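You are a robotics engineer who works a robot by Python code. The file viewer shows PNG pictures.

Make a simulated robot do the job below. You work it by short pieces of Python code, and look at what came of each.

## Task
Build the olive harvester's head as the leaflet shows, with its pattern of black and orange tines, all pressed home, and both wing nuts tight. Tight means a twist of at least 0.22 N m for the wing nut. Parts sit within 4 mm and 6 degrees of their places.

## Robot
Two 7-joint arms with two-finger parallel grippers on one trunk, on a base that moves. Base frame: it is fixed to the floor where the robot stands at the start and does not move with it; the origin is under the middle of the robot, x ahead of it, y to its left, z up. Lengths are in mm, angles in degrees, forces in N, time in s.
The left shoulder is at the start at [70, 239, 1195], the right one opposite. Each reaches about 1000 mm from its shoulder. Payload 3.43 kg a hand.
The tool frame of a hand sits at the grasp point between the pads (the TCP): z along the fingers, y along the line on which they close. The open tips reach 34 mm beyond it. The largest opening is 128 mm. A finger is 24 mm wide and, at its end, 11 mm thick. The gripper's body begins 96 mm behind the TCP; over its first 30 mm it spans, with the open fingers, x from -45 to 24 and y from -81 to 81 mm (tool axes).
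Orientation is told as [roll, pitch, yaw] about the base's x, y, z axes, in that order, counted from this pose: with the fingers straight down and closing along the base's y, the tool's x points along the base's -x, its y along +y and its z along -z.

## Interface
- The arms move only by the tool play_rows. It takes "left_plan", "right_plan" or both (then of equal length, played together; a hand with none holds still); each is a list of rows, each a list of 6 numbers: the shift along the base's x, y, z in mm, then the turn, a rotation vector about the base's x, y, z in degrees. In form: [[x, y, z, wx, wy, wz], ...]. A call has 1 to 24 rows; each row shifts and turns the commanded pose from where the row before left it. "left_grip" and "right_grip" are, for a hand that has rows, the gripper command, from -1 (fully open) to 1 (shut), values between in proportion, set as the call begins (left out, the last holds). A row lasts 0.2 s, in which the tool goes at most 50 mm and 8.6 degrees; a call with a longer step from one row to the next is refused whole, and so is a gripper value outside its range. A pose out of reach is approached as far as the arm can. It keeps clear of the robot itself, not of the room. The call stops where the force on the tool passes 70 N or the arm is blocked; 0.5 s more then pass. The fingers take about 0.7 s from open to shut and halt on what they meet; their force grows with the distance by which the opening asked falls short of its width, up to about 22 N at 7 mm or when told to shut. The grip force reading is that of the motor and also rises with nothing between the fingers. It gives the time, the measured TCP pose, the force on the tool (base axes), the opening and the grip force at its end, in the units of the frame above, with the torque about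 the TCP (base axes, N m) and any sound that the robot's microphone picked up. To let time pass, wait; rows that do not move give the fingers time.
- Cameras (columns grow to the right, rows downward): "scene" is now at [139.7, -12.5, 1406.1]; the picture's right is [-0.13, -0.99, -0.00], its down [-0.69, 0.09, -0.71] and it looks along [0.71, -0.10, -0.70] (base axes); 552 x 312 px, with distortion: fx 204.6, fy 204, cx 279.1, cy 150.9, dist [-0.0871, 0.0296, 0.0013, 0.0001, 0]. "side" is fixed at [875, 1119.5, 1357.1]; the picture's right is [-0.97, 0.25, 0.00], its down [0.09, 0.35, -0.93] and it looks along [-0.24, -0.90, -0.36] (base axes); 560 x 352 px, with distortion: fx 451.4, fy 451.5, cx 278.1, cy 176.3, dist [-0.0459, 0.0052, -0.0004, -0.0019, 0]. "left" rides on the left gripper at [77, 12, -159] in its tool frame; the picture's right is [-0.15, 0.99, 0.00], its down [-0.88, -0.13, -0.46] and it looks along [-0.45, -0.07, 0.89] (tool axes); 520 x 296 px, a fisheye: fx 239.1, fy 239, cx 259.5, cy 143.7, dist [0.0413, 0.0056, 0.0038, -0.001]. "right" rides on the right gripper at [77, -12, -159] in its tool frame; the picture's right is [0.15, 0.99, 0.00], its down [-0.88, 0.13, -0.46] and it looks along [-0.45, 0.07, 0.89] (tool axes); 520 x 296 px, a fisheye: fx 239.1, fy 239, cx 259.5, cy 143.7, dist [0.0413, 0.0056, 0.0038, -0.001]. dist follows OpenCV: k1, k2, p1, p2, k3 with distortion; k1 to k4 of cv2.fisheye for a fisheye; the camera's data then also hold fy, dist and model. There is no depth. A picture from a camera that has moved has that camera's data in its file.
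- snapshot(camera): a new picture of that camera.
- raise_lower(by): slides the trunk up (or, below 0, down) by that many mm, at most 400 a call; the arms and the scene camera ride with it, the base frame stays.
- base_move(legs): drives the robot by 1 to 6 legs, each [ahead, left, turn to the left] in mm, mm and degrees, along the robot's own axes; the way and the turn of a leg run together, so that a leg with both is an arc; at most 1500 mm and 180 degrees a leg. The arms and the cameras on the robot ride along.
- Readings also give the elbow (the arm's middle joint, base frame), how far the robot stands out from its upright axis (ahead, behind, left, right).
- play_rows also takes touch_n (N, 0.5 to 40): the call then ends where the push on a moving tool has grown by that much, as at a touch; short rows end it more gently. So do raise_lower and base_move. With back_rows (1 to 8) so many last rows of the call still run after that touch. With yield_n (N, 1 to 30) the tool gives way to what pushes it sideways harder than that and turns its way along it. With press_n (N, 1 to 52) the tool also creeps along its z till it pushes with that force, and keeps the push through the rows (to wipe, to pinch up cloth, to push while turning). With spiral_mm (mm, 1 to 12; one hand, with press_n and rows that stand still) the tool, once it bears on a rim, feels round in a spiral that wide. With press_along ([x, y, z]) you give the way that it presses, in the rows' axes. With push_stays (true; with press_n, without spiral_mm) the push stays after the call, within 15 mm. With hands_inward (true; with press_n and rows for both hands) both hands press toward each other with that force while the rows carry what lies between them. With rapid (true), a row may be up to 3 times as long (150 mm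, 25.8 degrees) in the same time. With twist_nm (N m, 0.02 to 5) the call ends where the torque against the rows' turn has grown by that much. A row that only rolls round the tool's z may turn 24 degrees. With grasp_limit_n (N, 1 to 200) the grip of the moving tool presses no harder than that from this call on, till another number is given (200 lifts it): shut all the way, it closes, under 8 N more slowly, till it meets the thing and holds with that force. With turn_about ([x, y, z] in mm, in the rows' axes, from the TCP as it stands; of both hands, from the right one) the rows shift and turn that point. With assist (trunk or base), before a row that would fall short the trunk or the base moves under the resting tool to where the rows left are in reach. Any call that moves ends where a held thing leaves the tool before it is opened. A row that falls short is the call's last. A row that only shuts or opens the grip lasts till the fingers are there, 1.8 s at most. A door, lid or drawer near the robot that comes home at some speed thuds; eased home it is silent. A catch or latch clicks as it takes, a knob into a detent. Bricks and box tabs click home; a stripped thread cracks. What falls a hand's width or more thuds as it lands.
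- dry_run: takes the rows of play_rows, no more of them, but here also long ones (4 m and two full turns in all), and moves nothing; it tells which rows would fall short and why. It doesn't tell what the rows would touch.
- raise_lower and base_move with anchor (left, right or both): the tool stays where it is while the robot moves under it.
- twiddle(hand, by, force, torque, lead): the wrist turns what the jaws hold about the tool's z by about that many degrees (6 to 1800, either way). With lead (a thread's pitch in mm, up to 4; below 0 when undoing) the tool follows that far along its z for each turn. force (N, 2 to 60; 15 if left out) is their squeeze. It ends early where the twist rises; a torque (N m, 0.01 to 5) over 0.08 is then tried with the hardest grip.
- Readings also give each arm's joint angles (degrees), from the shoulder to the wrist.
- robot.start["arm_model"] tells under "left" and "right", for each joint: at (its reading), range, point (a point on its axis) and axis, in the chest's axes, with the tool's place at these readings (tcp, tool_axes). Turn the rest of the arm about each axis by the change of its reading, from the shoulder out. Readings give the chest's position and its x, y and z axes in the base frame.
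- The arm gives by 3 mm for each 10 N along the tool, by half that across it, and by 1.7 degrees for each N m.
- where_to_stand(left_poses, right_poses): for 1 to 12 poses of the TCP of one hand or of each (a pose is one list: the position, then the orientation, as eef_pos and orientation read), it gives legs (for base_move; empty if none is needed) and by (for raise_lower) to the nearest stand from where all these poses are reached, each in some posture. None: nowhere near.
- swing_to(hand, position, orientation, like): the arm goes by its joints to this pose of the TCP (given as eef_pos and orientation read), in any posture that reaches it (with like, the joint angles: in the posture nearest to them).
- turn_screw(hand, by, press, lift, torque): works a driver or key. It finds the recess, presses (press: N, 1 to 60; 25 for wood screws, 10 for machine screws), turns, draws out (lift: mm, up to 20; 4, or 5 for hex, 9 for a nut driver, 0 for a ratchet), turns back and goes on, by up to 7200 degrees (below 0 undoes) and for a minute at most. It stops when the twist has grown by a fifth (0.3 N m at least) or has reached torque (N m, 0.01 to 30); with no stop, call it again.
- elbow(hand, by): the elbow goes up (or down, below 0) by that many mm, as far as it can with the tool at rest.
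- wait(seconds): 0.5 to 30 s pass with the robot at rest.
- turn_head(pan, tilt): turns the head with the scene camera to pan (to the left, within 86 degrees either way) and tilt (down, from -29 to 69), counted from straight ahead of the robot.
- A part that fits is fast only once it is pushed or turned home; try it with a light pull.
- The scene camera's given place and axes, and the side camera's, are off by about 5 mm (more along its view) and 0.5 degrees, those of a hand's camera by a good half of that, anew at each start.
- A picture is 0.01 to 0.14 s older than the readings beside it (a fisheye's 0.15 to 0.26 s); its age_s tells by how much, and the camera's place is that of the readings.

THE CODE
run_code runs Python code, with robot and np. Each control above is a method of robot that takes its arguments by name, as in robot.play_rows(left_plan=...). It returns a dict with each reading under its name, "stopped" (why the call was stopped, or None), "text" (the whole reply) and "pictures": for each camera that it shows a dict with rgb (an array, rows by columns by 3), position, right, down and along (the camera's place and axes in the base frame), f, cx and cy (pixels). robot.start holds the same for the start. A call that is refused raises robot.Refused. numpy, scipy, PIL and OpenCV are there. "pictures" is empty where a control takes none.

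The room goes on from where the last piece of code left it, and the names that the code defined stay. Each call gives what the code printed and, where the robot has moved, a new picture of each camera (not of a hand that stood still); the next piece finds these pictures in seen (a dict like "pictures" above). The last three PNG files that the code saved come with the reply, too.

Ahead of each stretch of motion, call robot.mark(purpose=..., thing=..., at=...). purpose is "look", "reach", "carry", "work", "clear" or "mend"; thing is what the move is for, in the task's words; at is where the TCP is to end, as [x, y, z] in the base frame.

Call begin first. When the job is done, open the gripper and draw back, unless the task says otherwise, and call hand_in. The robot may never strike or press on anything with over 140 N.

Request:
begin()

```text
The code runs in /workdir/runs/start0.
clock: 0.0
left_eef_pos: [680.1, 143.6, 1098.8]
left_orientation: [0.0, 0.1, 0.0]
left_contact_force: [0.2, -0.2, -0.9]
left_torque: [0.05, 0.03, -0.02]
left_gripper_width: 128.0
left_grasp_force: 0.0
left_joint angles: [89.2, 23.5, -65.2, 80.7, 84.9, -113.9, 56.0]
left_elbow: [473.1, 385.0, 1200.8]
right_eef_pos: [428.1, -300.4, 1069.4]
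right_orientation: [0.0, 0.1, 0.0]
right_contact_force: [0.1, 1.0, -0.7]
right_torque: [-0.03, 0.02, 0.02]
right_gripper_width: 128.0
right_grasp_force: 0.0
right_joint angles: [82.1, 58.9, -58.0, 132.9, 104.6, -111.1, 75.6]
right_elbow: [315.3, -590.1, 1175.0]
trunk travel left (down, up): [-675.0, 265.0]
robot x, y, heading: [-3.7, 2.3, 0.1]
stands out: [736.0, 299.0, 468.0, 672.0]
chest position: [5.2, -1.6, 1194.9]
chest axes: [[1.0, 0.0, -0.0042], [0.0, 1.0, 0.0009], [0.0042, -0.0009, 1.0]]
head pan, tilt: [-7.7, 44.1]
at 0 s; pictures: scene, right, left, side
```

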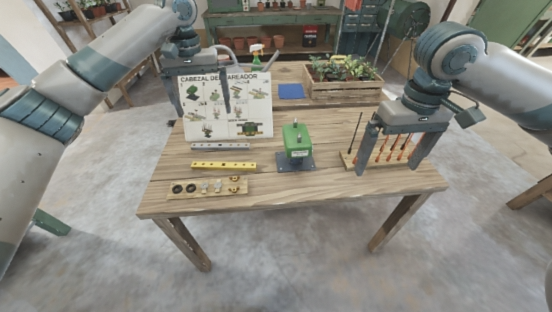

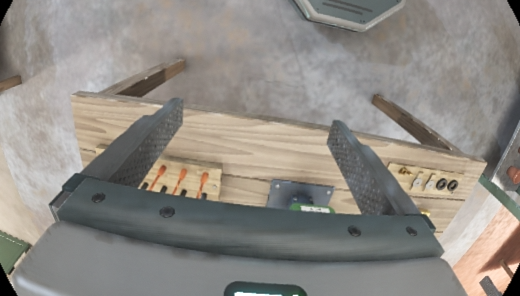

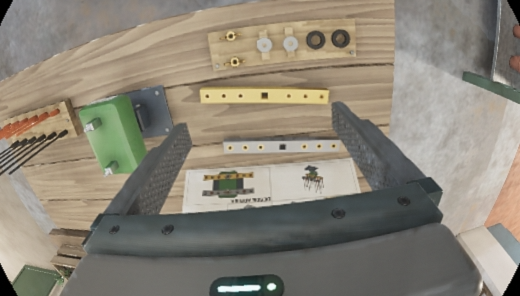

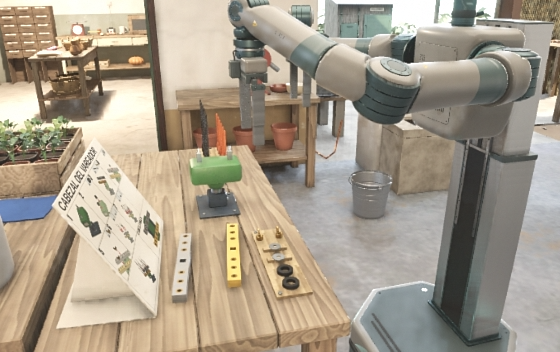

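```python
import numpy as np, cv2
from PIL import Image
print(robot.start.keys())
P=robot.start['pictures']
for k,v in P.items():
    print(k,{a:(b if a!='rgb' else b.shape) for a,b in v.items()})
print(robot.start['arm_model'])
def up(img,box=None,s=3,name='a.png'):
    if box is not None:
        img=img[box[1]:box[3],box[0]:box[2]]
    im=cv2.resize(img,None,fx=s,fy=s,interpolation=cv2.INTER_CUBIC)
    Image.fromarray(im).save(name)
up(P['scene']['rgb'],(150,50,450,220),5,'a.png')
up(P['left']['rgb'],None,3,'b.png')
up(P['side']['rgb'],(30,80,350,352),4,'c.png')
```

```text
dict_keys(['stopped', 'text', 'clock', 'left_eef_pos', 'left_orientation', 'left_contact_force', 'left_torque', 'left_gripper_width', 'left_grasp_force', 'left_joint angles', 'left_elbow', 'right_eef_pos', 'right_orientation', 'right_contact_force', 'right_torque', 'right_gripper_width', 'right_grasp_force', 'right_joint angles', 'right_elbow', 'trunk travel left (down, up)', 'robot x, y, heading', 'stands out', 'chest position', 'chest axes', 'head pan, tilt', 'pictures', 'arm_model'])
scene {'position': array([ 139.7,  -12.5, 1406.1]), 'right': array([-1.333e-01, -9.911e-01, -3.000e-04]), 'down': array([-0.6933,  0.0935, -0.7146]), 'along': array([ 0.7082, -0.095 , -0.6996]), 'f': 204.6, 'cx': 279.1, 'cy': 150.9, 'fy': 204.0, 'dist': array([-0.0871,  0.0296,  0.0013,  0.0001,  0.    ]), 'model': 'radial', 'age_s': 0.093, 'rgb': (312, 552, 3)}
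right {'position': array([ 352.4, -310.4, 1228.4]), 'right': array([-0.146 ,  0.9893,  0.0011]), 'down': array([0.8809, 0.1296, 0.4552]), 'along': array([ 0.4502,  0.0674, -0.8904]), 'f': 239.1, 'cx': 259.5, 'cy': 143.7, 'fy': 239.0, 'dist': array([ 0.0413,  0.0056,  0.0038, -0.001 ]), 'model': 'fisheye', 'age_s': 0.203, 'rgb': (296, 520, 3)}
left {'position': array([ 602.6,  155.1, 1256.5]), 'right': array([1.454e-01, 9.894e-01, 5.000e-04]), 'down': array([ 0.8817, -0.1298,  0.4534]), 'along': array([ 0.4487, -0.0656, -0.8913]), 'f': 239.1, 'cx': 259.5, 'cy': 143.7, 'fy': 239.0, 'dist': array([ 0.0413,  0.0056,  0.0038, -0.001 ]), 'model': 'fisheye', 'age_s': 0.236, 'rgb': (296, 520, 3)}
side {'position': array([ 875. , 1119.5, 1357.1]), 'right': array([-0.9671,  0.2542,  0.    ]), 'down': array([ 0.0924,  0.3514, -0.9316]), 'along': array([-0.2368, -0.901 , -0.3634]), 'f': 451.4, 'cx': 278.1, 'cy': 176.3, 'fy': 451.5, 'dist': array([-0.0459,  0.0052, -0.0004, -0.0019,  0.    ]), 'model': 'radial', 'age_s': 0.095, 'rgb': (352, 560, 3)}
{'left': {'at': [89.22, 23.46, -65.21, 80.71, 84.86, -113.91, 56.04], 'range': [[-66.0, 170.0], [-23.0, 147.0], [-147.0, 147.0], [2.0, 144.0], [-164.0, 164.0], [-115.0, 115.0], [-172.0, 172.0]], 'point': [[65.0, 164.3, 0.5], [65.0, 240.5, 0.4], [182.9, 291.6, -0.7], [469.9, 383.9, 10.2], [552.3, 319.5, 51.8], [668.7, 146.2, 145.6], [669.1, 146.1, 90.6]], 'axis': [[0.0, -1.0, 0.0009], [0.0094, 0.0009, 1.0], [-0.9173, -0.3981, 0.009], [0.1583, -0.3853, -0.9091], [-0.5087, 0.7573, -0.4096], [-0.8287, -0.5597, -0.0057], [-0.0074, 0.0007, 1.0]], 'slides': [False, False, False, False, False, False, False], 'tcp': [670.5, 146.0, -90.4], 'tool_axes': [[-1.0, -0.0012, -0.0074], [-0.0012, 1.0, -0.0007], [0.0074, -0.0007, -1.0]]}, 'right': {'at': [82.09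, 58.94, -57.98, 132.94, 104.58, -111.05, 75.56], 'range': [[-66.0, 170.0], [-23.0, 147.0], [-147.0, 147.0], [2.0, 144.0], [-164.0, 164.0], [-115.0, 115.0], [-172.0, 172.0]], 'point': [[65.0, -162.3, 0.8], [65.0, -238.4, 0.8], [130.7, -348.5, -7.9], [309.9, -591.1, -14.4], [364.5, -504.5, 32.3], [417.2, -297.5, 114.7], [417.6, -297.6, 59.7]], 'axis': [[0.0, -1.0, 0.0009], [-0.1335, -0.0008, -0.9911], [0.5114, -0.8567, -0.0681], [-0.337, -0.2728, 0.9011], [0.2303, 0.9041, 0.3599], [0.9683, -0.2495, 0.0072], [0.0072, -0.0011, -1.0]], 'slides': [False, False, False, False, False, False, False], 'tcp': [418.9, -297.8, -121.3], 'tool_axes': [[-1.0, 0.0003, -0.0072], [0.0003, 1.0, -0.0011], [0.0072, -0.0011, -1.0]]}}
at 0 s; pictures: a.png, b.png, c.png
```

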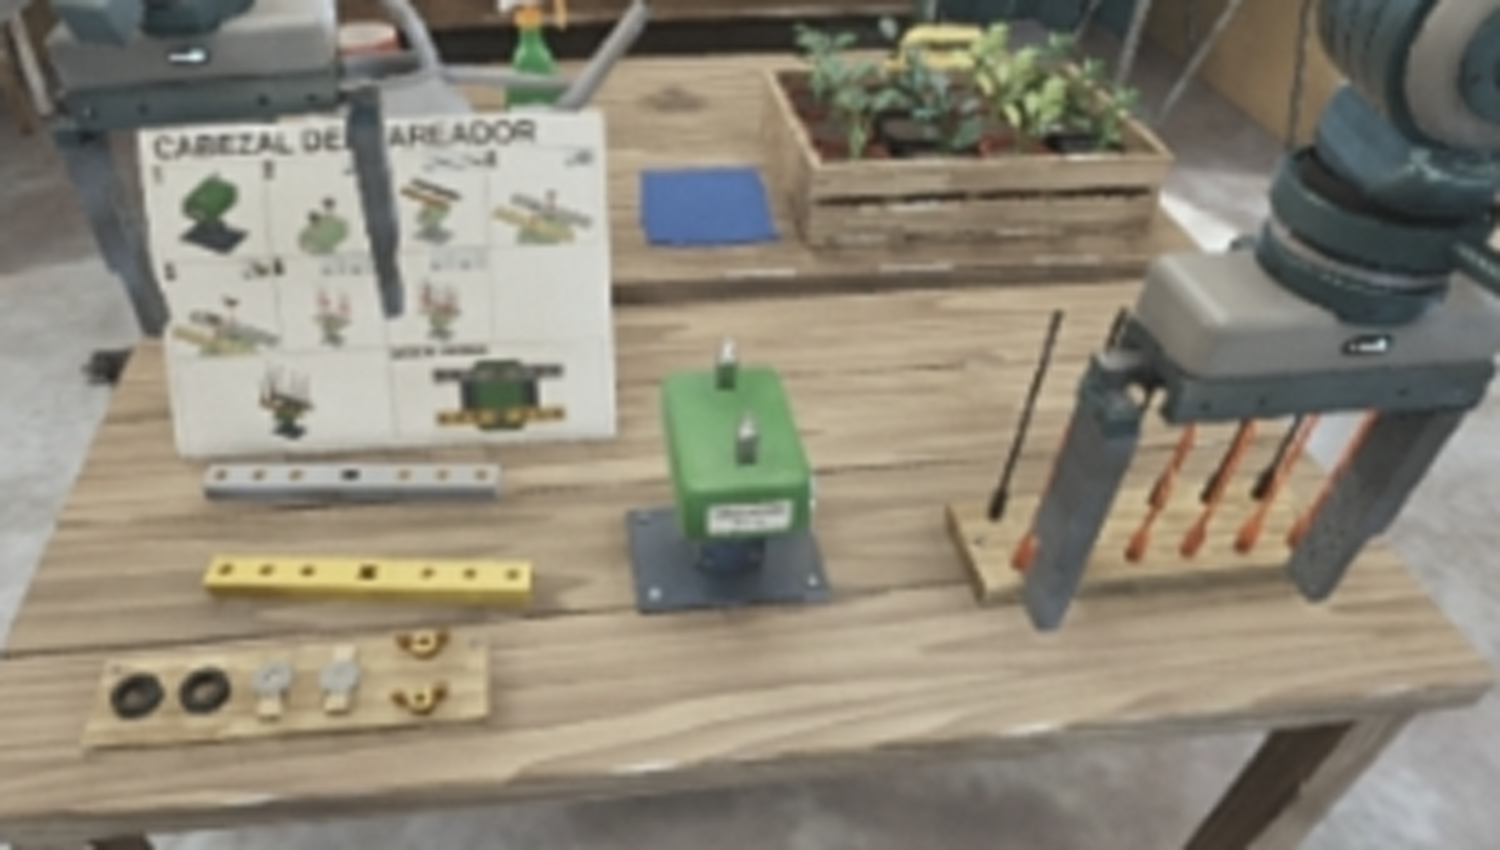

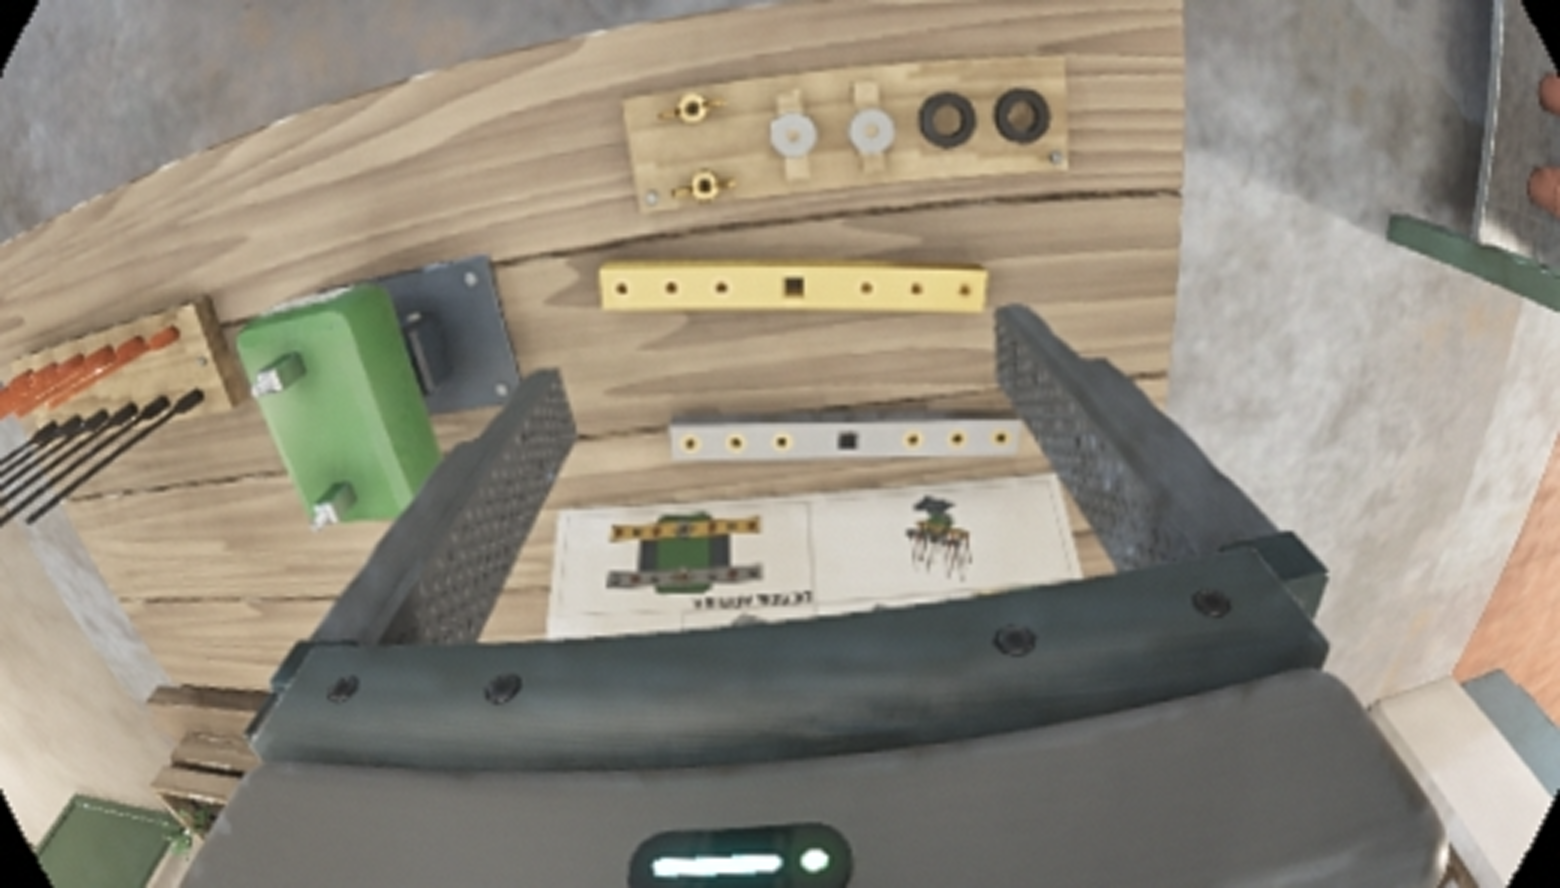

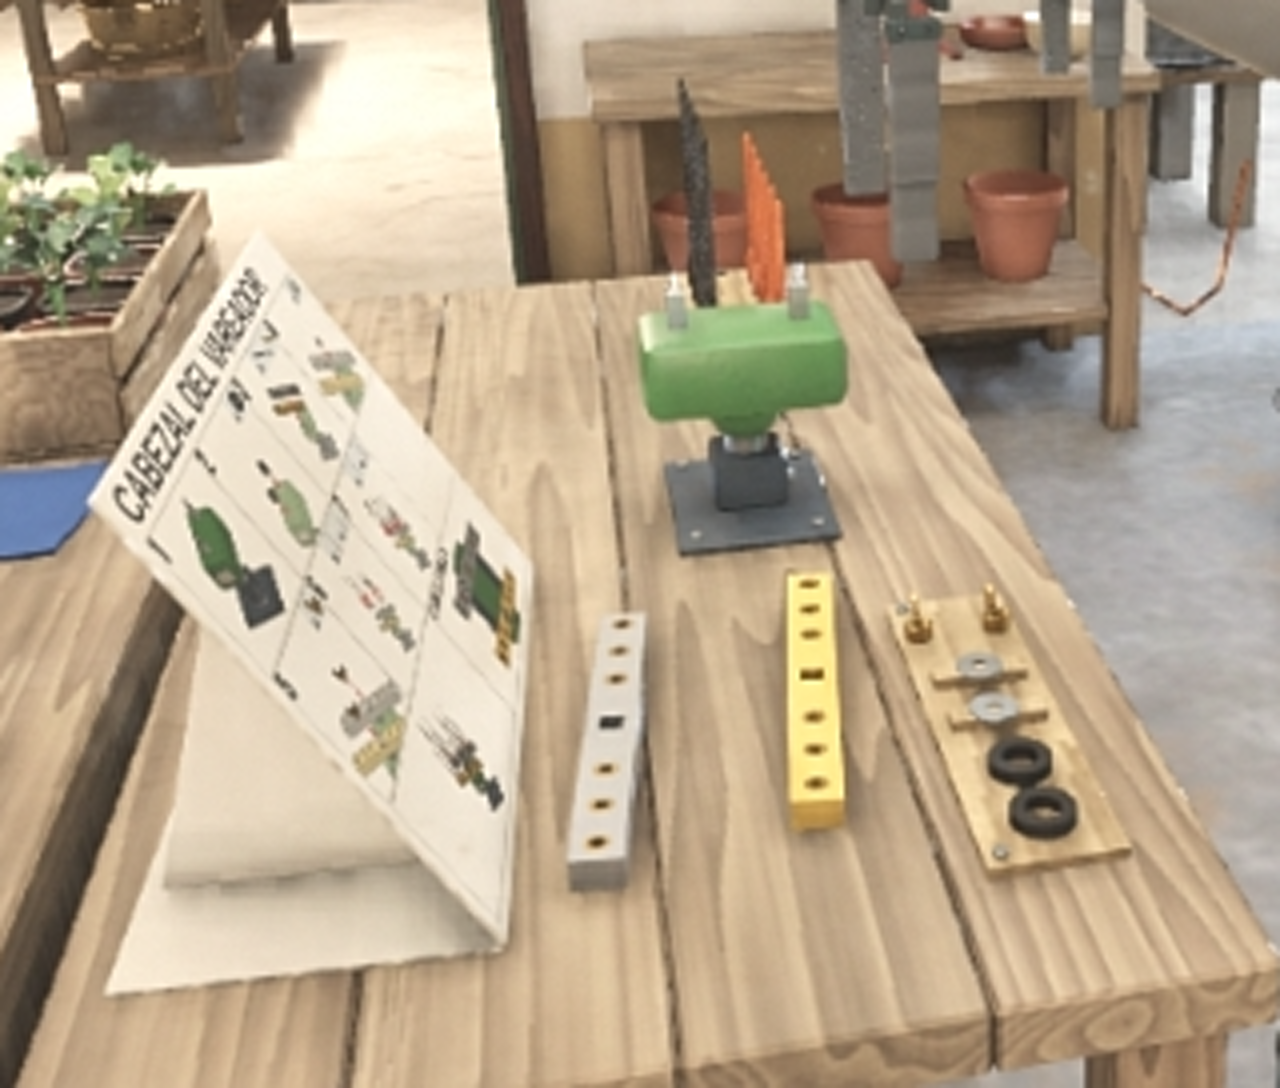

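```python
from scipy.spatial.transform import Rotation as Rot
from scipy.optimize import least_squares
np.set_printoptions(precision=2,suppress=True,linewidth=160)
def Kof(c): return np.array([[c['f'],0,c['cx']],[0,c.get('fy',c['f']),c['cy']],[0,0,1.]])
def Rof(c):
    R=np.array([c['right'],c['down'],c['along']],float)
    u,s,vt=np.linalg.svd(R); return u@vt
def proj(c,X):
    X=np.atleast_2d(np.array(X,float)); Y=(X-c['position'])@Rof(c).T
    d=np.array(c['dist'],float)
    if c['model']=='fisheye':
        r=np.hypot(Y[:,0],Y[:,1]); th=np.arctan2(r,Y[:,2]); t2=th*th
        td=th*(1+d[0]*t2+d[1]*t2**2+d[2]*t2**3+d[3]*t2**4)
        s=td/np.maximum(r,1e-9)
        return np.c_[c['cx']+c['f']*Y[:,0]*s,c['cy']+c['fy']*Y[:,1]*s]
    x=Y[:,0]/Y[:,2];y=Y[:,1]/Y[:,2];r2=x*x+y*y
    k=1+d[0]*r2+d[1]*r2**2+d[4]*r2**3
    xd=x*k+2*d[2]*x*y+d[3]*(r2+2*x*x); yd=y*k+d[2]*(r2+2*y*y)+2*d[3]*x*y
    return np.c_[c['cx']+c['f']*xd,c['cy']+c['fy']*yd]
def ray(c,uv):
    p=np.array(uv,float).reshape(1,1,2); d=np.array(c['dist'],float)
    if c['model']=='fisheye':
        x=(uv[0]-c['cx'])/c['f'];y=(uv[1]-c['cy'])/c['fy'];td=np.hypot(x,y);th=td
        for i in range(20):
            t2=th*th; th=td/(1+d[0]*t2+d[1]*t2**2+d[2]*t2**3+d[3]*t2**4)
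        v=np.array([x/max(td,1e-9)*np.sin(th),y/max(td,1e-9)*np.sin(th),np.cos(th)])
    else:
        q=cv2.undistortPointsIter(p,Kof(c),d,None,None,(3,100,1e-9)).ravel(); v=np.array([q[0],q[1],1.])
    v=Rof(c).T@v
    return v/np.linalg.norm(v)
def onz(c,uv,z):
    v=ray(c,uv); return c['position']+v*(z-c['position'][2])/v[2]
def tri(obs):
    A=np.zeros((3,3));b=np.zeros(3)
    for c,uv in obs:
        v=ray(c,uv);M=np.eye(3)-np.outer(v,v);A+=M;b+=M@c['position']
    X=np.linalg.solve(A,b)
    return X,[np.round(proj(c,X)[0]-uv,1) for c,uv in obs]
S0,L0,D0,R0=P['scene'],P['left'],P['side'],P['right']
def sc(x,y): return (150+(x+.5)/5-.5,50+(y+.5)/5-.5)
def lf(x,y): return ((x+.5)/3-.5,(y+.5)/3-.5)
def sd(x,y): return (30+(x+.5)/4-.5,80+(y+.5)/4-.5)
pts={'yel_c':((367,572),(794,287),(811,674)),'gry_c':((350,474),(848,440),(610,721)),
'ring1':((136,692),(1022,115),(1042,808)),'ring2':((205,688),(947,119),(1019,758)),
'wash1':((272,677),(871,130),(994,707)),'wash2':((339,674),(793,134),(979,665)),
'nutfar':((424,641),(705,185),(917,625)),'nutnear':((420,696),(692,108),(994,612)),
'studnear':((748,415),(258,388),(798,266)),'studfar':((728,342),(320,520),(676,276)),
'yel_L':((225,570),(964,289),(815,783)),'yel_R':((512,574),(622,288),(808,583)),
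'gry_L':((221,474),(1000,438),(597,842)),'gry_R':((481,474),(690,442),(622,624)),
'bolt_nearL':((655,594),(471,279),(817,521)),'bolt_farL':((645,519),(502,390),(698,535)),
}
for k,(a,b,c) in pts.items():
    print(k,*tri([(S0,sc(*a)),(L0,lf(*b)),(D0,sd(*c))]))
for k,(a,c) in {'lf_TL':((140,125),(92,500)),'lf_TR':((603,112),(260,232)),'lf_BL':((180,455),(503,945)),'lf_BR':((615,435),(533,570)),'blk1top':((1058,313),(707,150))}.items():
    print(k,*tri([(S0,sc(*a)),(D0,sd(*c))]))
```

```text
yel_c [733.37 143.69 779.78] [array([-0.2, -0.9]), array([-1.2, -0.1]), array([1.1, 1.2])]
gry_c [857.75 167.38 779.33] [array([-0.3, -0.7]), array([-1.1,  0.5]), array([1.3, 1.3])]
ring1 [633.33 312.24 776.8 ] [array([ 0.2, -0.8]), array([-0.3, -0.5]), array([0.8, 0.8])]
ring2 [631.97 260.33 775.99] [array([ 0.1, -0.9]), array([-0.6, -0.6]), array([0.9, 0.9])]
wash1 [633.54 208.89 779.74] [array([ 0.1, -1. ]), array([-0.7, -0.7]), array([0.8, 1. ])]
wash2 [629.91 158.26 779.7 ] [array([-0., -1.]), array([-0.9, -0.5]), array([0.8, 1. ])]
nutfar [655.27  95.35 777.76] [array([-0.2, -0.9]), array([-1.3, -0. ]), array([1. , 1.1])]
nutnear [602.85  96.31 780.07] [array([-0.1, -1.3]), array([-1.3, -0.5]), array([1.1, 1.3])]
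studnear [ 689.01 -155.51  948.24] [array([-0.7, -0.6]), array([-3.1,  0.7]), array([0.4, 1.8])]
studfar [ 778.97 -157.34  946.76] [array([-1. , -0.3]), array([-3.6,  1.4]), array([0.4, 2. ])]
yel_L [750.43 262.26 780.04] [array([ 0.1, -0.8]), array([-0.5,  0. ]), array([1.3, 1. ])]
yel_R [715.5   24.68 779.88] [array([-0.4, -1. ]), array([-1.7,  0.2]), array([1.1, 1.5])]
gry_L [872.99 286.27 779.34] [array([-0.1, -0.5]), array([-0.5,  0.2]), array([1. , 0.8])]
gry_R [842.57  48.19 778.45] [array([-0.4, -0.7]), array([-1.4,  0.5]), array([1.2, 1.4])]
bolt_nearL [689.74 -90.98 768.42] [array([-0.4, -1.3]), array([-2., -0.]), array([1.2, 1.9])]
bolt_farL [779.4  -93.87 766.7 ] [array([-0.5, -1.2]), array([-2.1, -0.5]), array([0.7, 1.8])]
lf_TL [1077.44  326.13 1025.31] [array([-0. ,  0.3]), array([-0.4, -0.6])]
lf_TR [1050.39  -94.23 1022.23] [array([ 0.1, -0.7]), array([0.6, 1. ])]
lf_BL [925.04 338.29 762.69] [array([ 0.1, -0.3]), array([0.7, 0.5])]
lf_BR [899.02 -83.3  761.92] [array([ 0.2, -0.6]), array([0.7, 0.8])]
blk1top [ 728.65 -399.47  986.21] [array([-0.,  0.]), array([-0., -0.])]
at 0 s; pictures: none, as the robot has not moved
```

```python
for uv in [(136,212),(448,187),(290,200),(178,120)]:
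    print(uv,onz(S0,uv,760))
for uv in [(207,271),(374,252)]:
    print('leg',uv,onz(S0,uv,0))
for uv in [(352,320),(370,286),(430,283)]:
    print('base',uv,onz(D0,uv,300),onz(D0,uv,250))
Lp=[[633,312,790,0,0,0],[603,96,790,0,0,90],[858,167,790,0,0,90],[689,-156,930,0,0,0],[779,-157,930,0,0,0],[779,-157,1010,0,0,90],[779,-157,1010,0,0,-90]]
Rp=[[730,-400,960,0,0,0],[730,-570,960,0,0,0],[779,-36,1190,0,0,0],[689,-276,1190,0,0,0],[779,-36,1080,0,0,0]]
r=robot.where_to_stand(left_poses=Lp,right_poses=Rp); print(r)
up(P['left']['rgb'],(180,150,370,220),8,'a.png')
up(P['scene']['rgb'],None,3,'b.png')
up(P['right']['rgb'],None,3,'c.png')
```

```text
(136, 212) [552.56 448.58 760.  ]
(448, 187) [ 500.04 -741.18  760.  ]
(290, 200) [ 534.85 -105.43  760.  ]
(178, 120) [1109.6   417.39  760.  ]
leg (207, 271) [554.07 388.78   0.  ]
leg (374, 252) [ 520.71 -702.5     0.  ]
base (352, 320) [289.16 -72.48 300.  ] [ 261.45 -128.86  250.  ]
base (370, 286) [ 137.36 -245.21  300.  ] [ 102.47 -309.76  250.  ]
base (430, 283) [-106.13 -199.44  300.  ] [-152.53 -261.83  250.  ]
{'stopped': None, 'text': 'legs: [[225.0, -75.0, 0.0]]\nby: 0.0', 'legs': [[225.0, -75.0, 0.0]], 'by': 0.0, 'pictures': {}}
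at 0 s; pictures: scene, side, a.png, b.png, c.png
```

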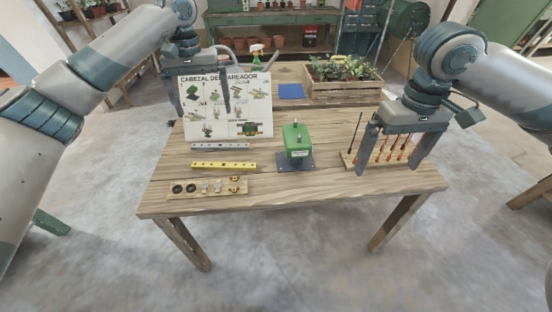

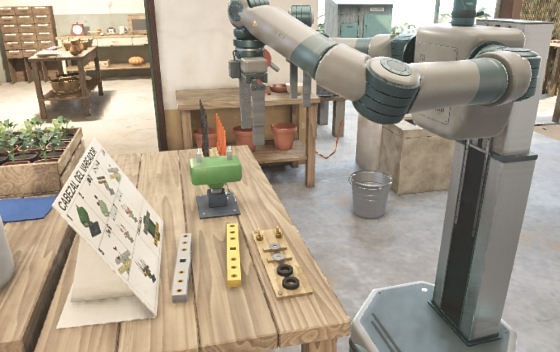

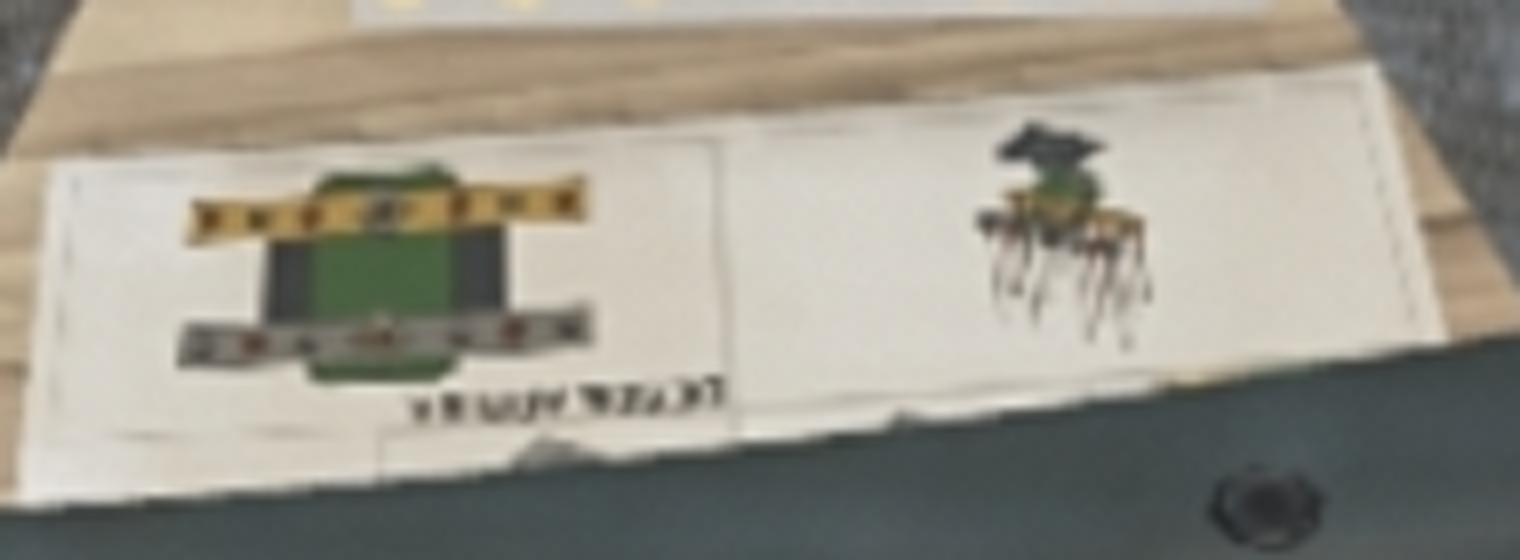

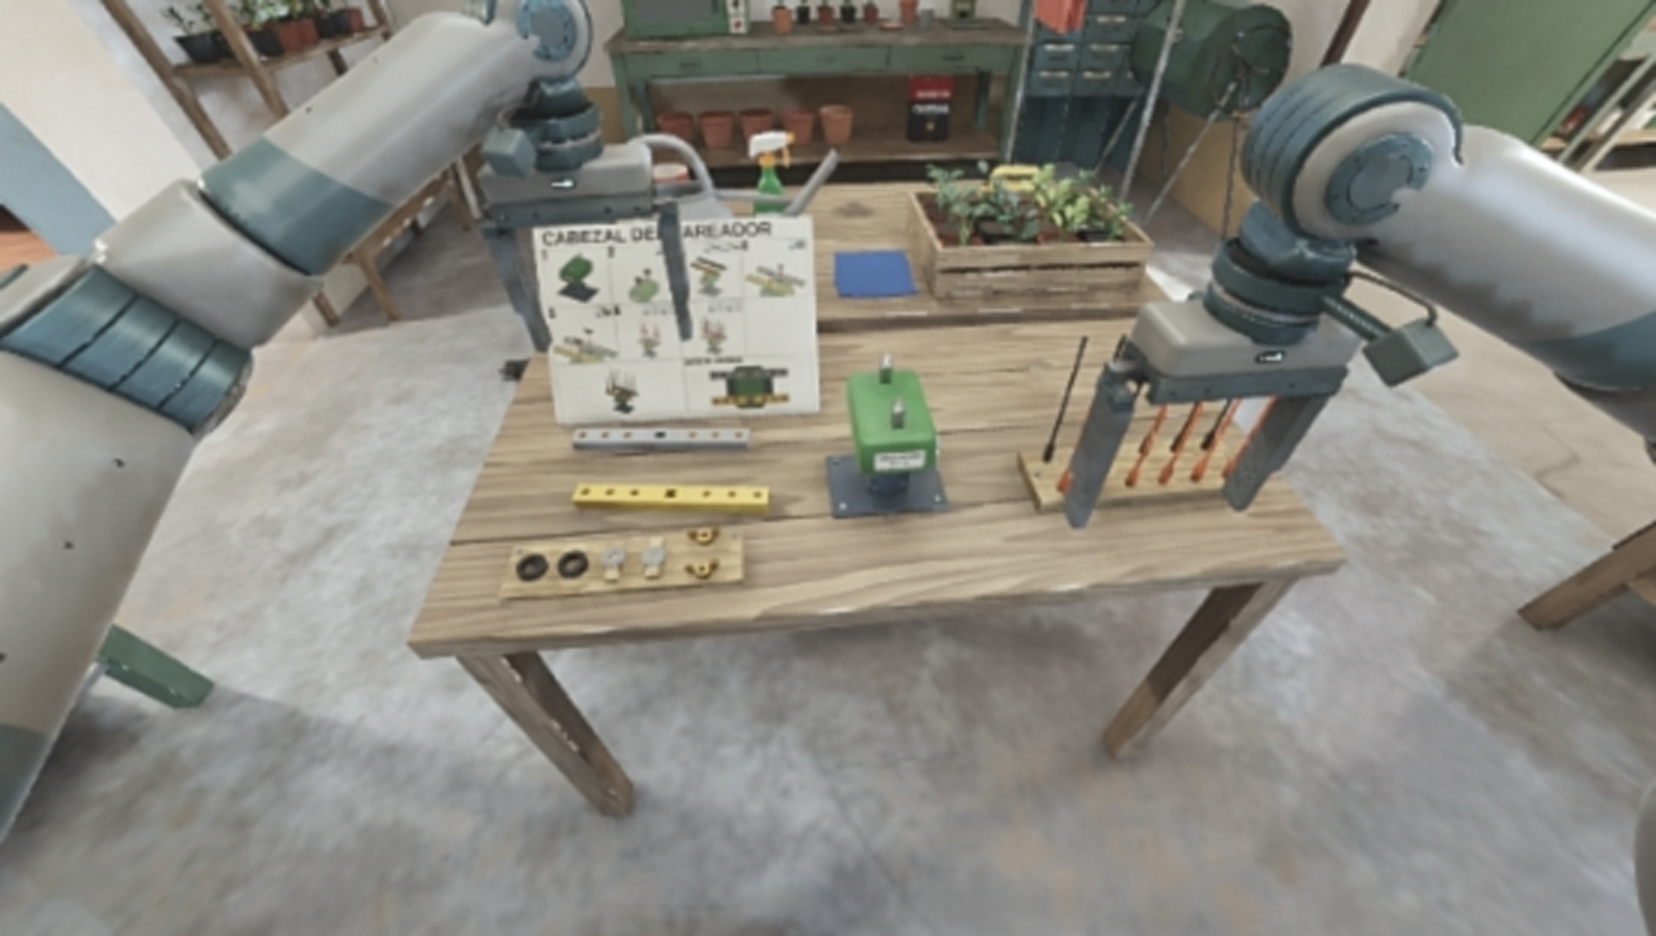

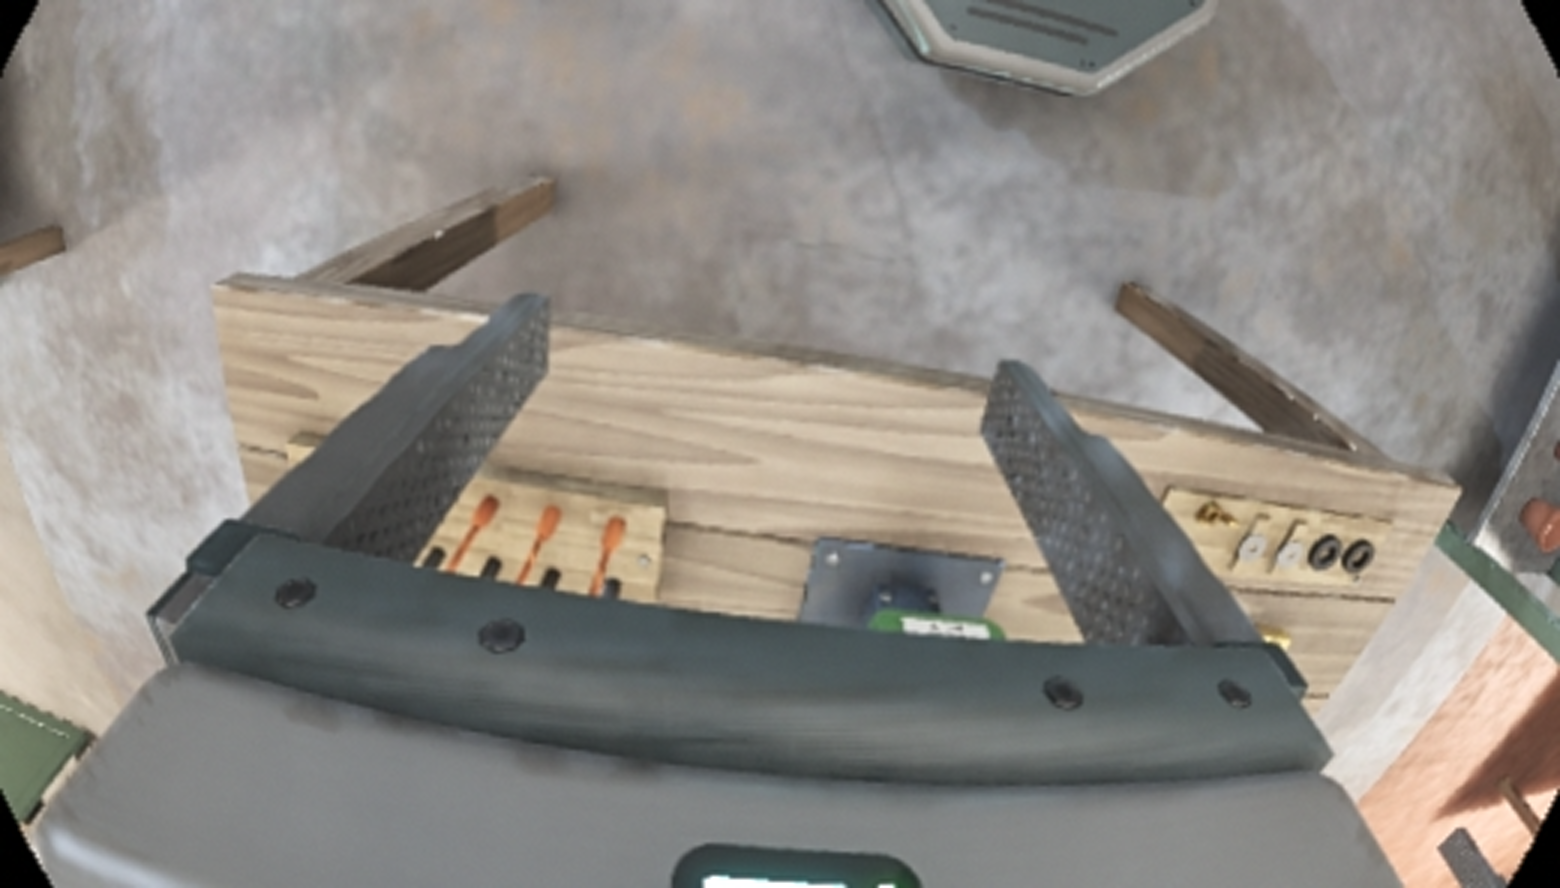

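```python
import time
R00=np.diag([-1.,1,-1])
def Rrpy(o): return Rot.from_euler('xyz',o,degrees=True).as_matrix()@R00
def rpyR(R): return Rot.from_matrix(R@R00).as_euler('xyz',degrees=True)
ST=dict(robot.start); LOG=[]
def upd(r):
    for k,v in r.items():
        if k!='pictures': ST[k]=v
    return r
def pos(h): return np.array(ST[h+'_eef_pos'],float)
def ori(h): return Rrpy(ST[h+'_orientation'])
def rep(h,r=None):
    print(h,'t',ST['clock'],'p',ST[h+'_eef_pos'],'o',ST[h+'_orientation'],'F',ST[h+'_contact_force'],'T',ST[h+'_torque'],'w',ST[h+'_gripper_width'],'g',ST[h+'_grasp_force'],'| stop:',ST['stopped'])
VIEWS={}
def snap(cam,name=None):
    r=robot.snapshot(camera=cam); c=dict(r['pictures'][cam])
    if cam in('left','right'):
        c['tcp']=pos(cam); c['Rt']=ori(cam); c['w']=ST[cam+'_gripper_width']
    c['cam']=cam
    if name: VIEWS[name]=c
    return c
for k in P:
    c=dict(P[k]); c['cam']=k
    if k in('left','right'): c['tcp']=pos(k); c['Rt']=ori(k); c['w']=128
    VIEWS[k+'0']=c
robot.mark(purpose='reach',thing="harvester's head and its parts",at=[895,80,1099])
r=upd(robot.base_move(legs=[[215,-65,0]])); print(r['text'])
```

```text
clock: 2.6
left_eef_pos: [895.0, 77.2, 1098.2]
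left_orientation: [0.0, 0.1, -0.1]
left_contact_force: [-0.7, -0.6, 0.2]
left_torque: [-0.01, -0.02, -0.01]
left_gripper_width: 128.0
left_grasp_force: 0.1
left_joint angles: [89.2, 23.4, -65.2, 80.7, 84.9, -114.0, 56.0]
left_elbow: [691.9, 317.1, 1202.9]
right_eef_pos: [642.7, -366.6, 1069.6]
right_orientation: [0.1, 0.1, -0.1]
right_contact_force: [-0.6, 0.4, -0.4]
right_torque: [0.0, -0.02, -0.01]
right_gripper_width: 128.0
right_grasp_force: 0.1
right_joint angles: [82.1, 58.9, -58.0, 132.9, 104.6, -111.0, 75.5]
right_elbow: [529.6, -656.3, 1179.7]
trunk travel left (down, up): [-675.0, 265.0]
robot x, y, heading: [216.2, -69.1, -0.3]
stands out: [736.0, 299.0, 467.0, 672.0]
chest position: [219.4, -65.7, 1194.6]
chest axes: [[1.0, -0.0017, -0.0038], [0.0017, 1.0, 0.0008], [0.0038, -0.0008, 1.0]]
head pan, tilt: [-7.7, 44.1]
at 3 s; pictures: scene, right, left, side
```

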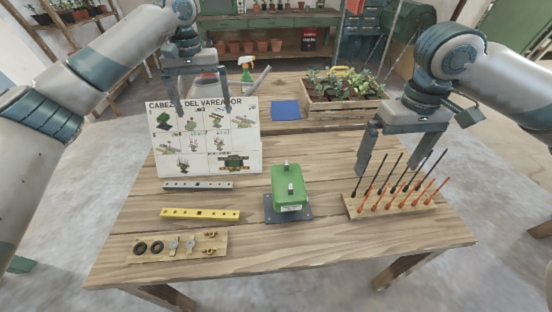

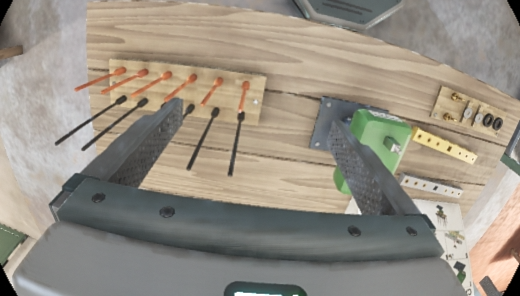

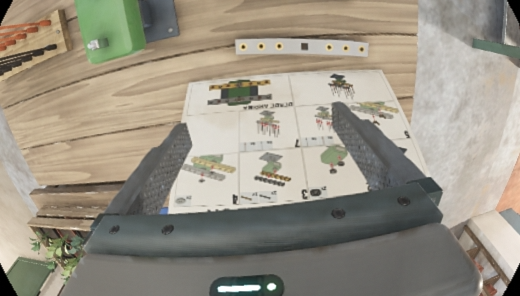

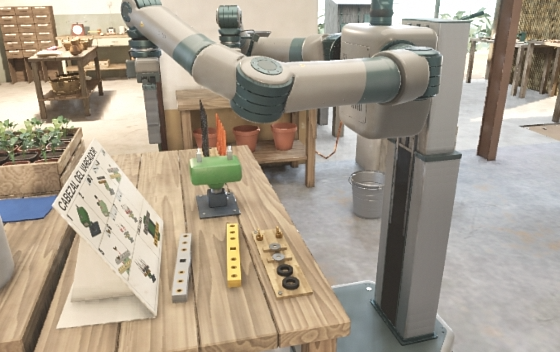

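```python
def stack(cam,n=6,name=None):
    cs=[snap(cam) for i in range(n)]
    c=dict(cs[-1]); c['rgb']=np.clip(np.mean([x['rgb'].astype(float) for x in cs],0)+.5,0,255).astype(np.uint8)
    if name: VIEWS[name]=c
    return c
L1=stack('left',5,'left1');S1=stack('scene',5,'scene1');R1=stack('right',5,'right1');D1=stack('side',5,'side1')
def rect(c,O,U,V,w,h,s):
    # O: top-left point; U,V unit vectors; w,h in mm; s px/mm
    a,b=np.meshgrid((np.arange(int(w*s))+.5)/s,(np.arange(int(h*s))+.5)/s)
    X=np.array(O)+a.reshape(-1,1)*np.array(U)+b.reshape(-1,1)*np.array(V)
    uv=proj(c,X).astype(np.float32)
    return cv2.remap(c['rgb'],uv[:,0].reshape(a.shape),uv[:,1].reshape(a.shape),cv2.INTER_CUBIC)
TL=np.array([1077.4,326,1024]);U=np.array([-26.5,-421,0]);U=U/np.linalg.norm(U);V=np.array([925-1077.4,12,-262]);V=V/np.linalg.norm(V)
Image.fromarray(rect(L1,TL-10*U-10*V,U,V,440,320,3.4)).save('a.png')
Image.fromarray(rect(S1,TL-10*U-10*V,U,V,440,320,3.4)).save('b.png')
up(S1['rgb'],(110,130,470,280),4,'c.png')
```

```text
at 3 s; pictures: a.png, b.png, c.png
```

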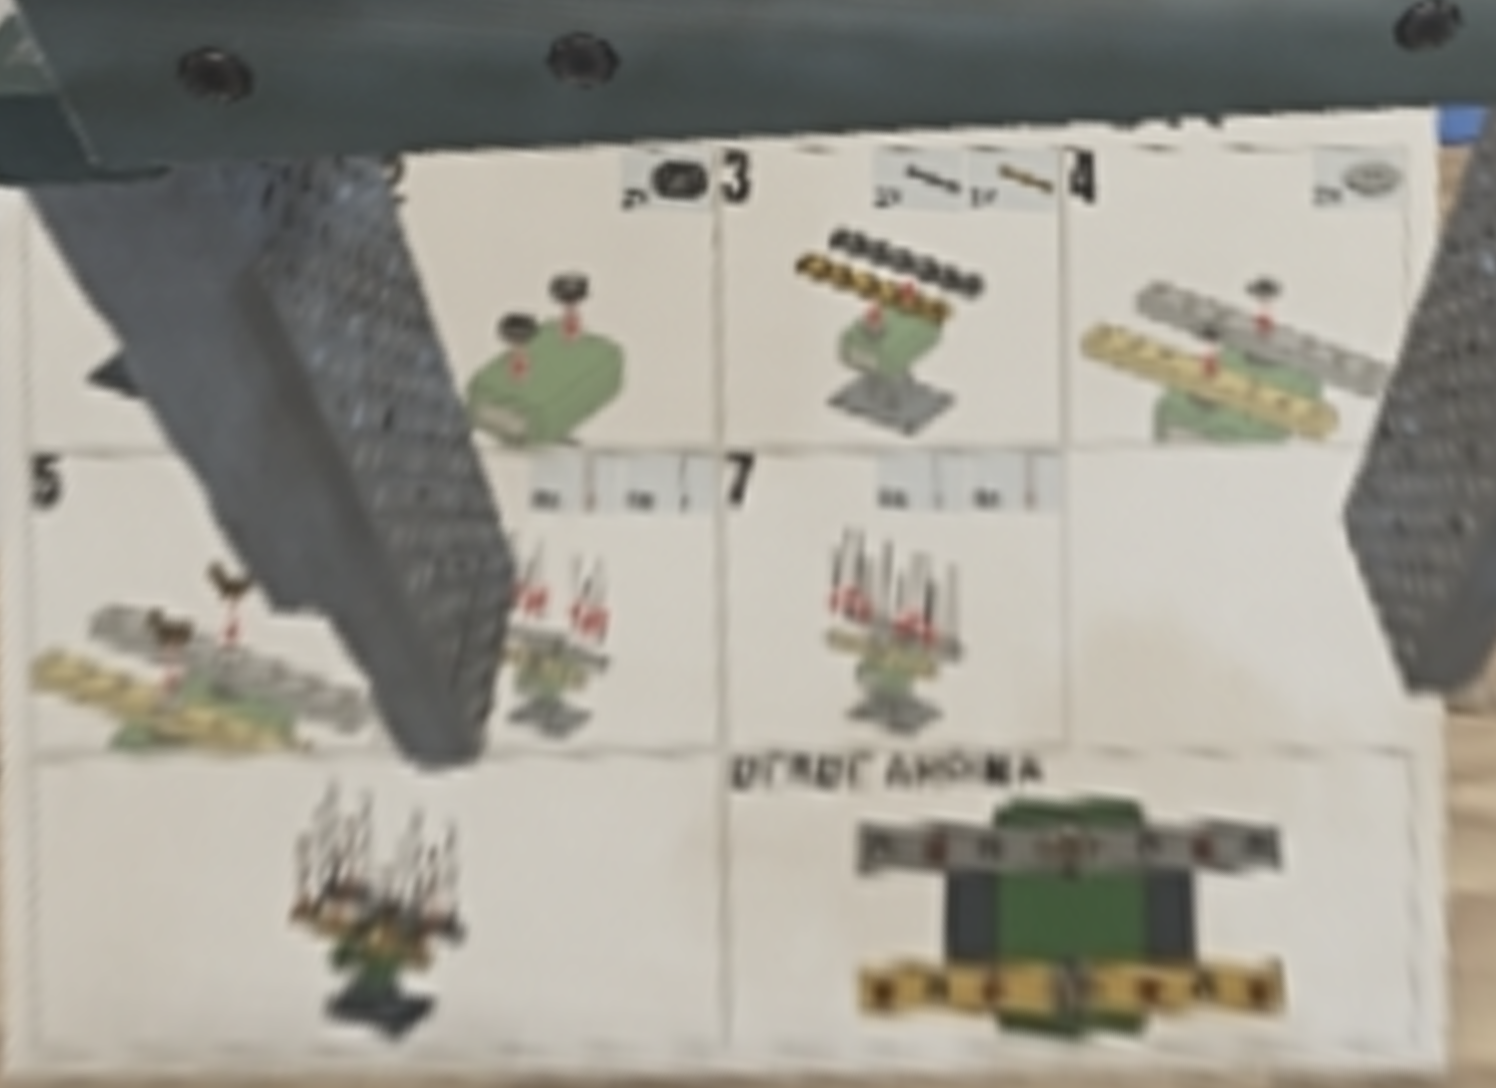

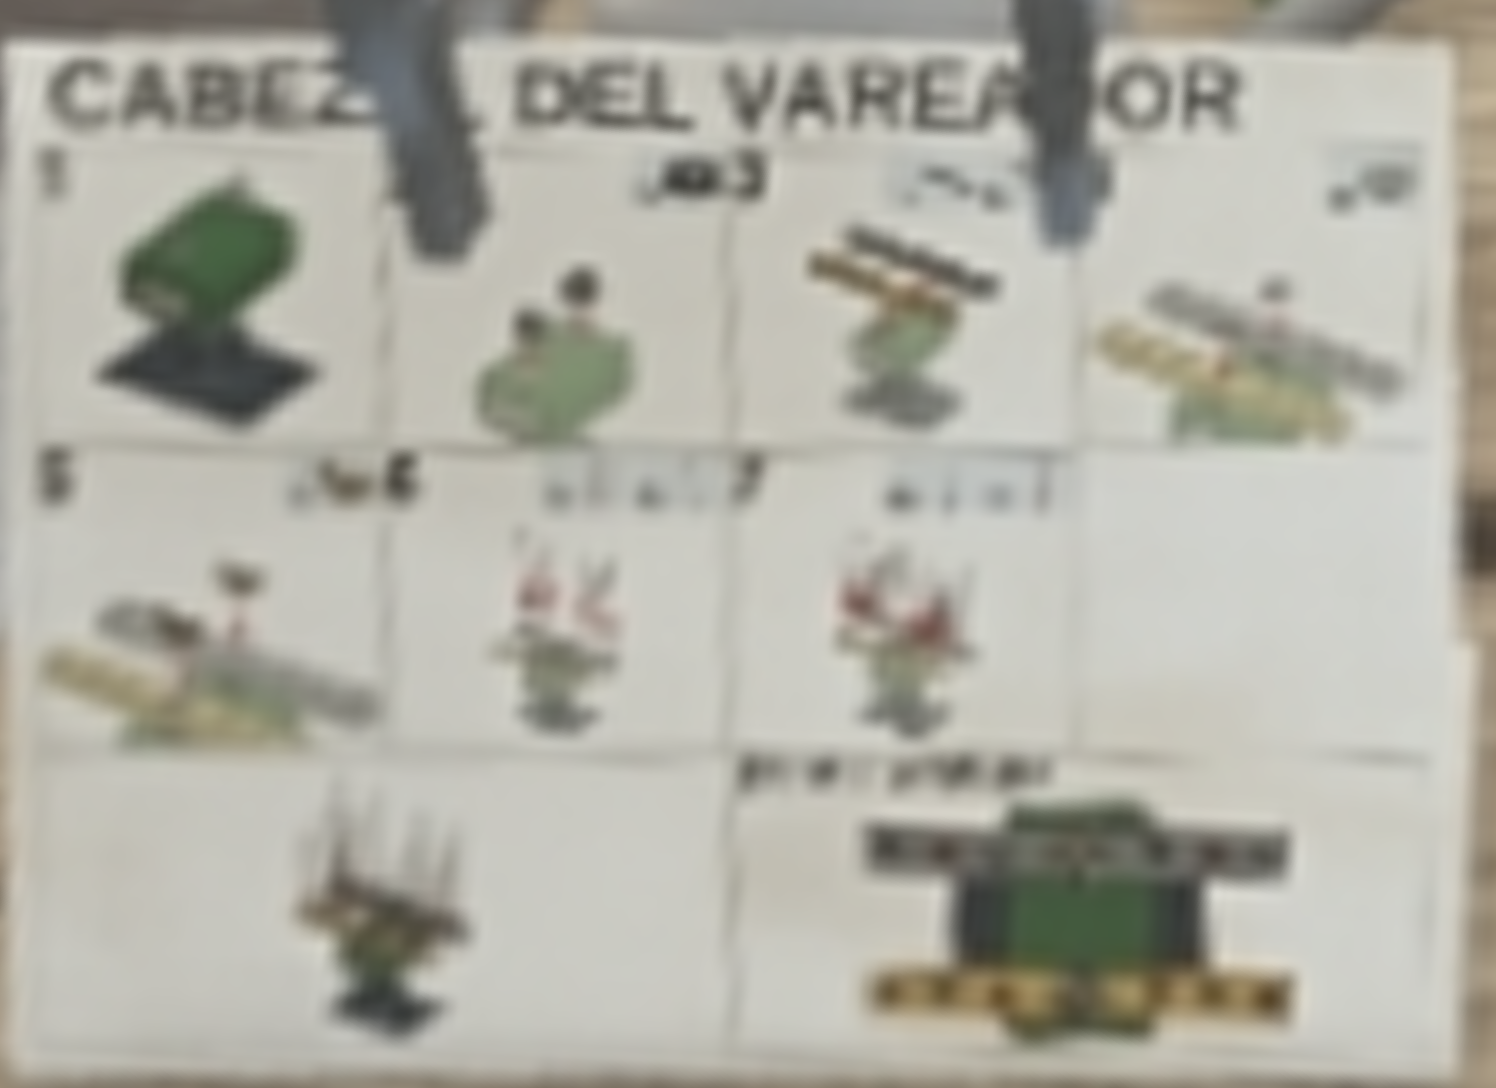

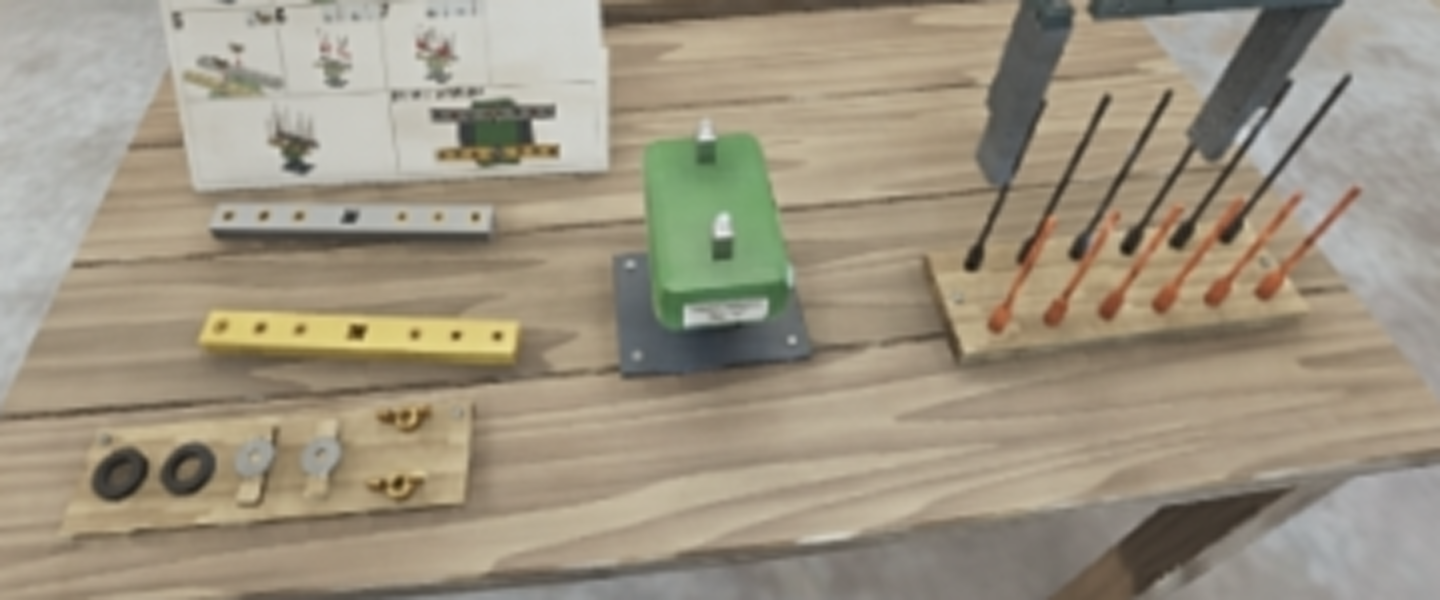

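```python
from scipy.spatial.transform import Slerp
def gw(w): return float(np.clip(1-2*w/128,-1,1))
def blend(pts,rad):
    # polyline with rounded corners -> dense points
    pts=[np.array(p,float) for p in pts]; out=[pts[0]]
    for i in range(1,len(pts)-1):
        a,b,c=pts[i-1],pts[i],pts[i+1]
        r=rad[i-1] if hasattr(rad,'__len__') else rad
        la,lc=np.linalg.norm(a-b),np.linalg.norm(c-b)
        if la<1e-6 or lc<1e-6: continue
        ra=min(r,la*(1 if i==1 else .5)); rc=min(r,lc*(1 if i==len(pts)-2 else .5))
        p0=b+(a-b)/la*ra; p2=b+(c-b)/lc*rc
        for t in np.linspace(0,1,25): out.append((1-t)**2*p0+2*t*(1-t)*b+t*t*p2)
    out.append(pts[-1]); return np.array(out)
def ease(n,k=2.5):
    t=np.arange(n)+.5; v=np.minimum(1,np.minimum(t,n-t)/k); v=np.sin(v*np.pi/2); return np.r_[0,np.cumsum(v)/v.sum()]
def plan(h,way,o=None,rad=60,vmax=46,wmax=8.2,turn=(0,1),n=None,p0=None,Rs=None,nmin=2):
    p0=pos(h) if p0 is None else np.array(p0,float); Rs=ori(h) if Rs is None else Rs
    D=blend([p0]+list(way),rad); s=np.r_[0,np.cumsum(np.linalg.norm(np.diff(D,axis=0),axis=1))]
    if o is None: rv=np.zeros(3)
    else:
        Re=Rrpy(o) if np.ndim(o)==1 else o
        rv=Rot.from_matrix(Re@Rs.T).as_rotvec(degrees=True)
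    for m in ([n] if n else range(nmin,80)):
        u=ease(m); Q=np.c_[[np.interp(u*s[-1],s,D[:,i]) for i in range(3)]].T
        w=np.clip((u-turn[0])/(turn[1]-turn[0]),0,1)
        rows=np.c_[np.diff(Q,axis=0),np.diff(w)[:,None]*rv]
        if np.linalg.norm(rows[:,:3],axis=1).max()<=vmax and np.linalg.norm(rows[:,3:],axis=1).max()<=wmax: break
    return rows
def play(h,rows,w=None,g=None,quiet=False,**kw):
    rows=np.array(rows,float).tolist()
    for i in range(0,len(rows),24):
        a={h+'_plan':rows[i:i+24]}
        if i==0:
            if w is not None: a[h+'_grip']=gw(w)
            if g is not None: a[h+'_grip']=g
        r=upd(robot.play_rows(**a,**kw))
        if r['stopped']: break
    if not quiet: rep(h)
    return r
def dry(h,rows):
    r=robot.dry_run(**{h+'_plan':np.array(rows,float).tolist()}); print('dry:',r['text']); return r
rows=plan('left',[[632,260,930],[632,260,872]],[0,0,-90],rad=58)
print(len(rows)); dry('left',rows)
```

```text
13
dry: every row is in reach
at 3 s; pictures: scene, side
```

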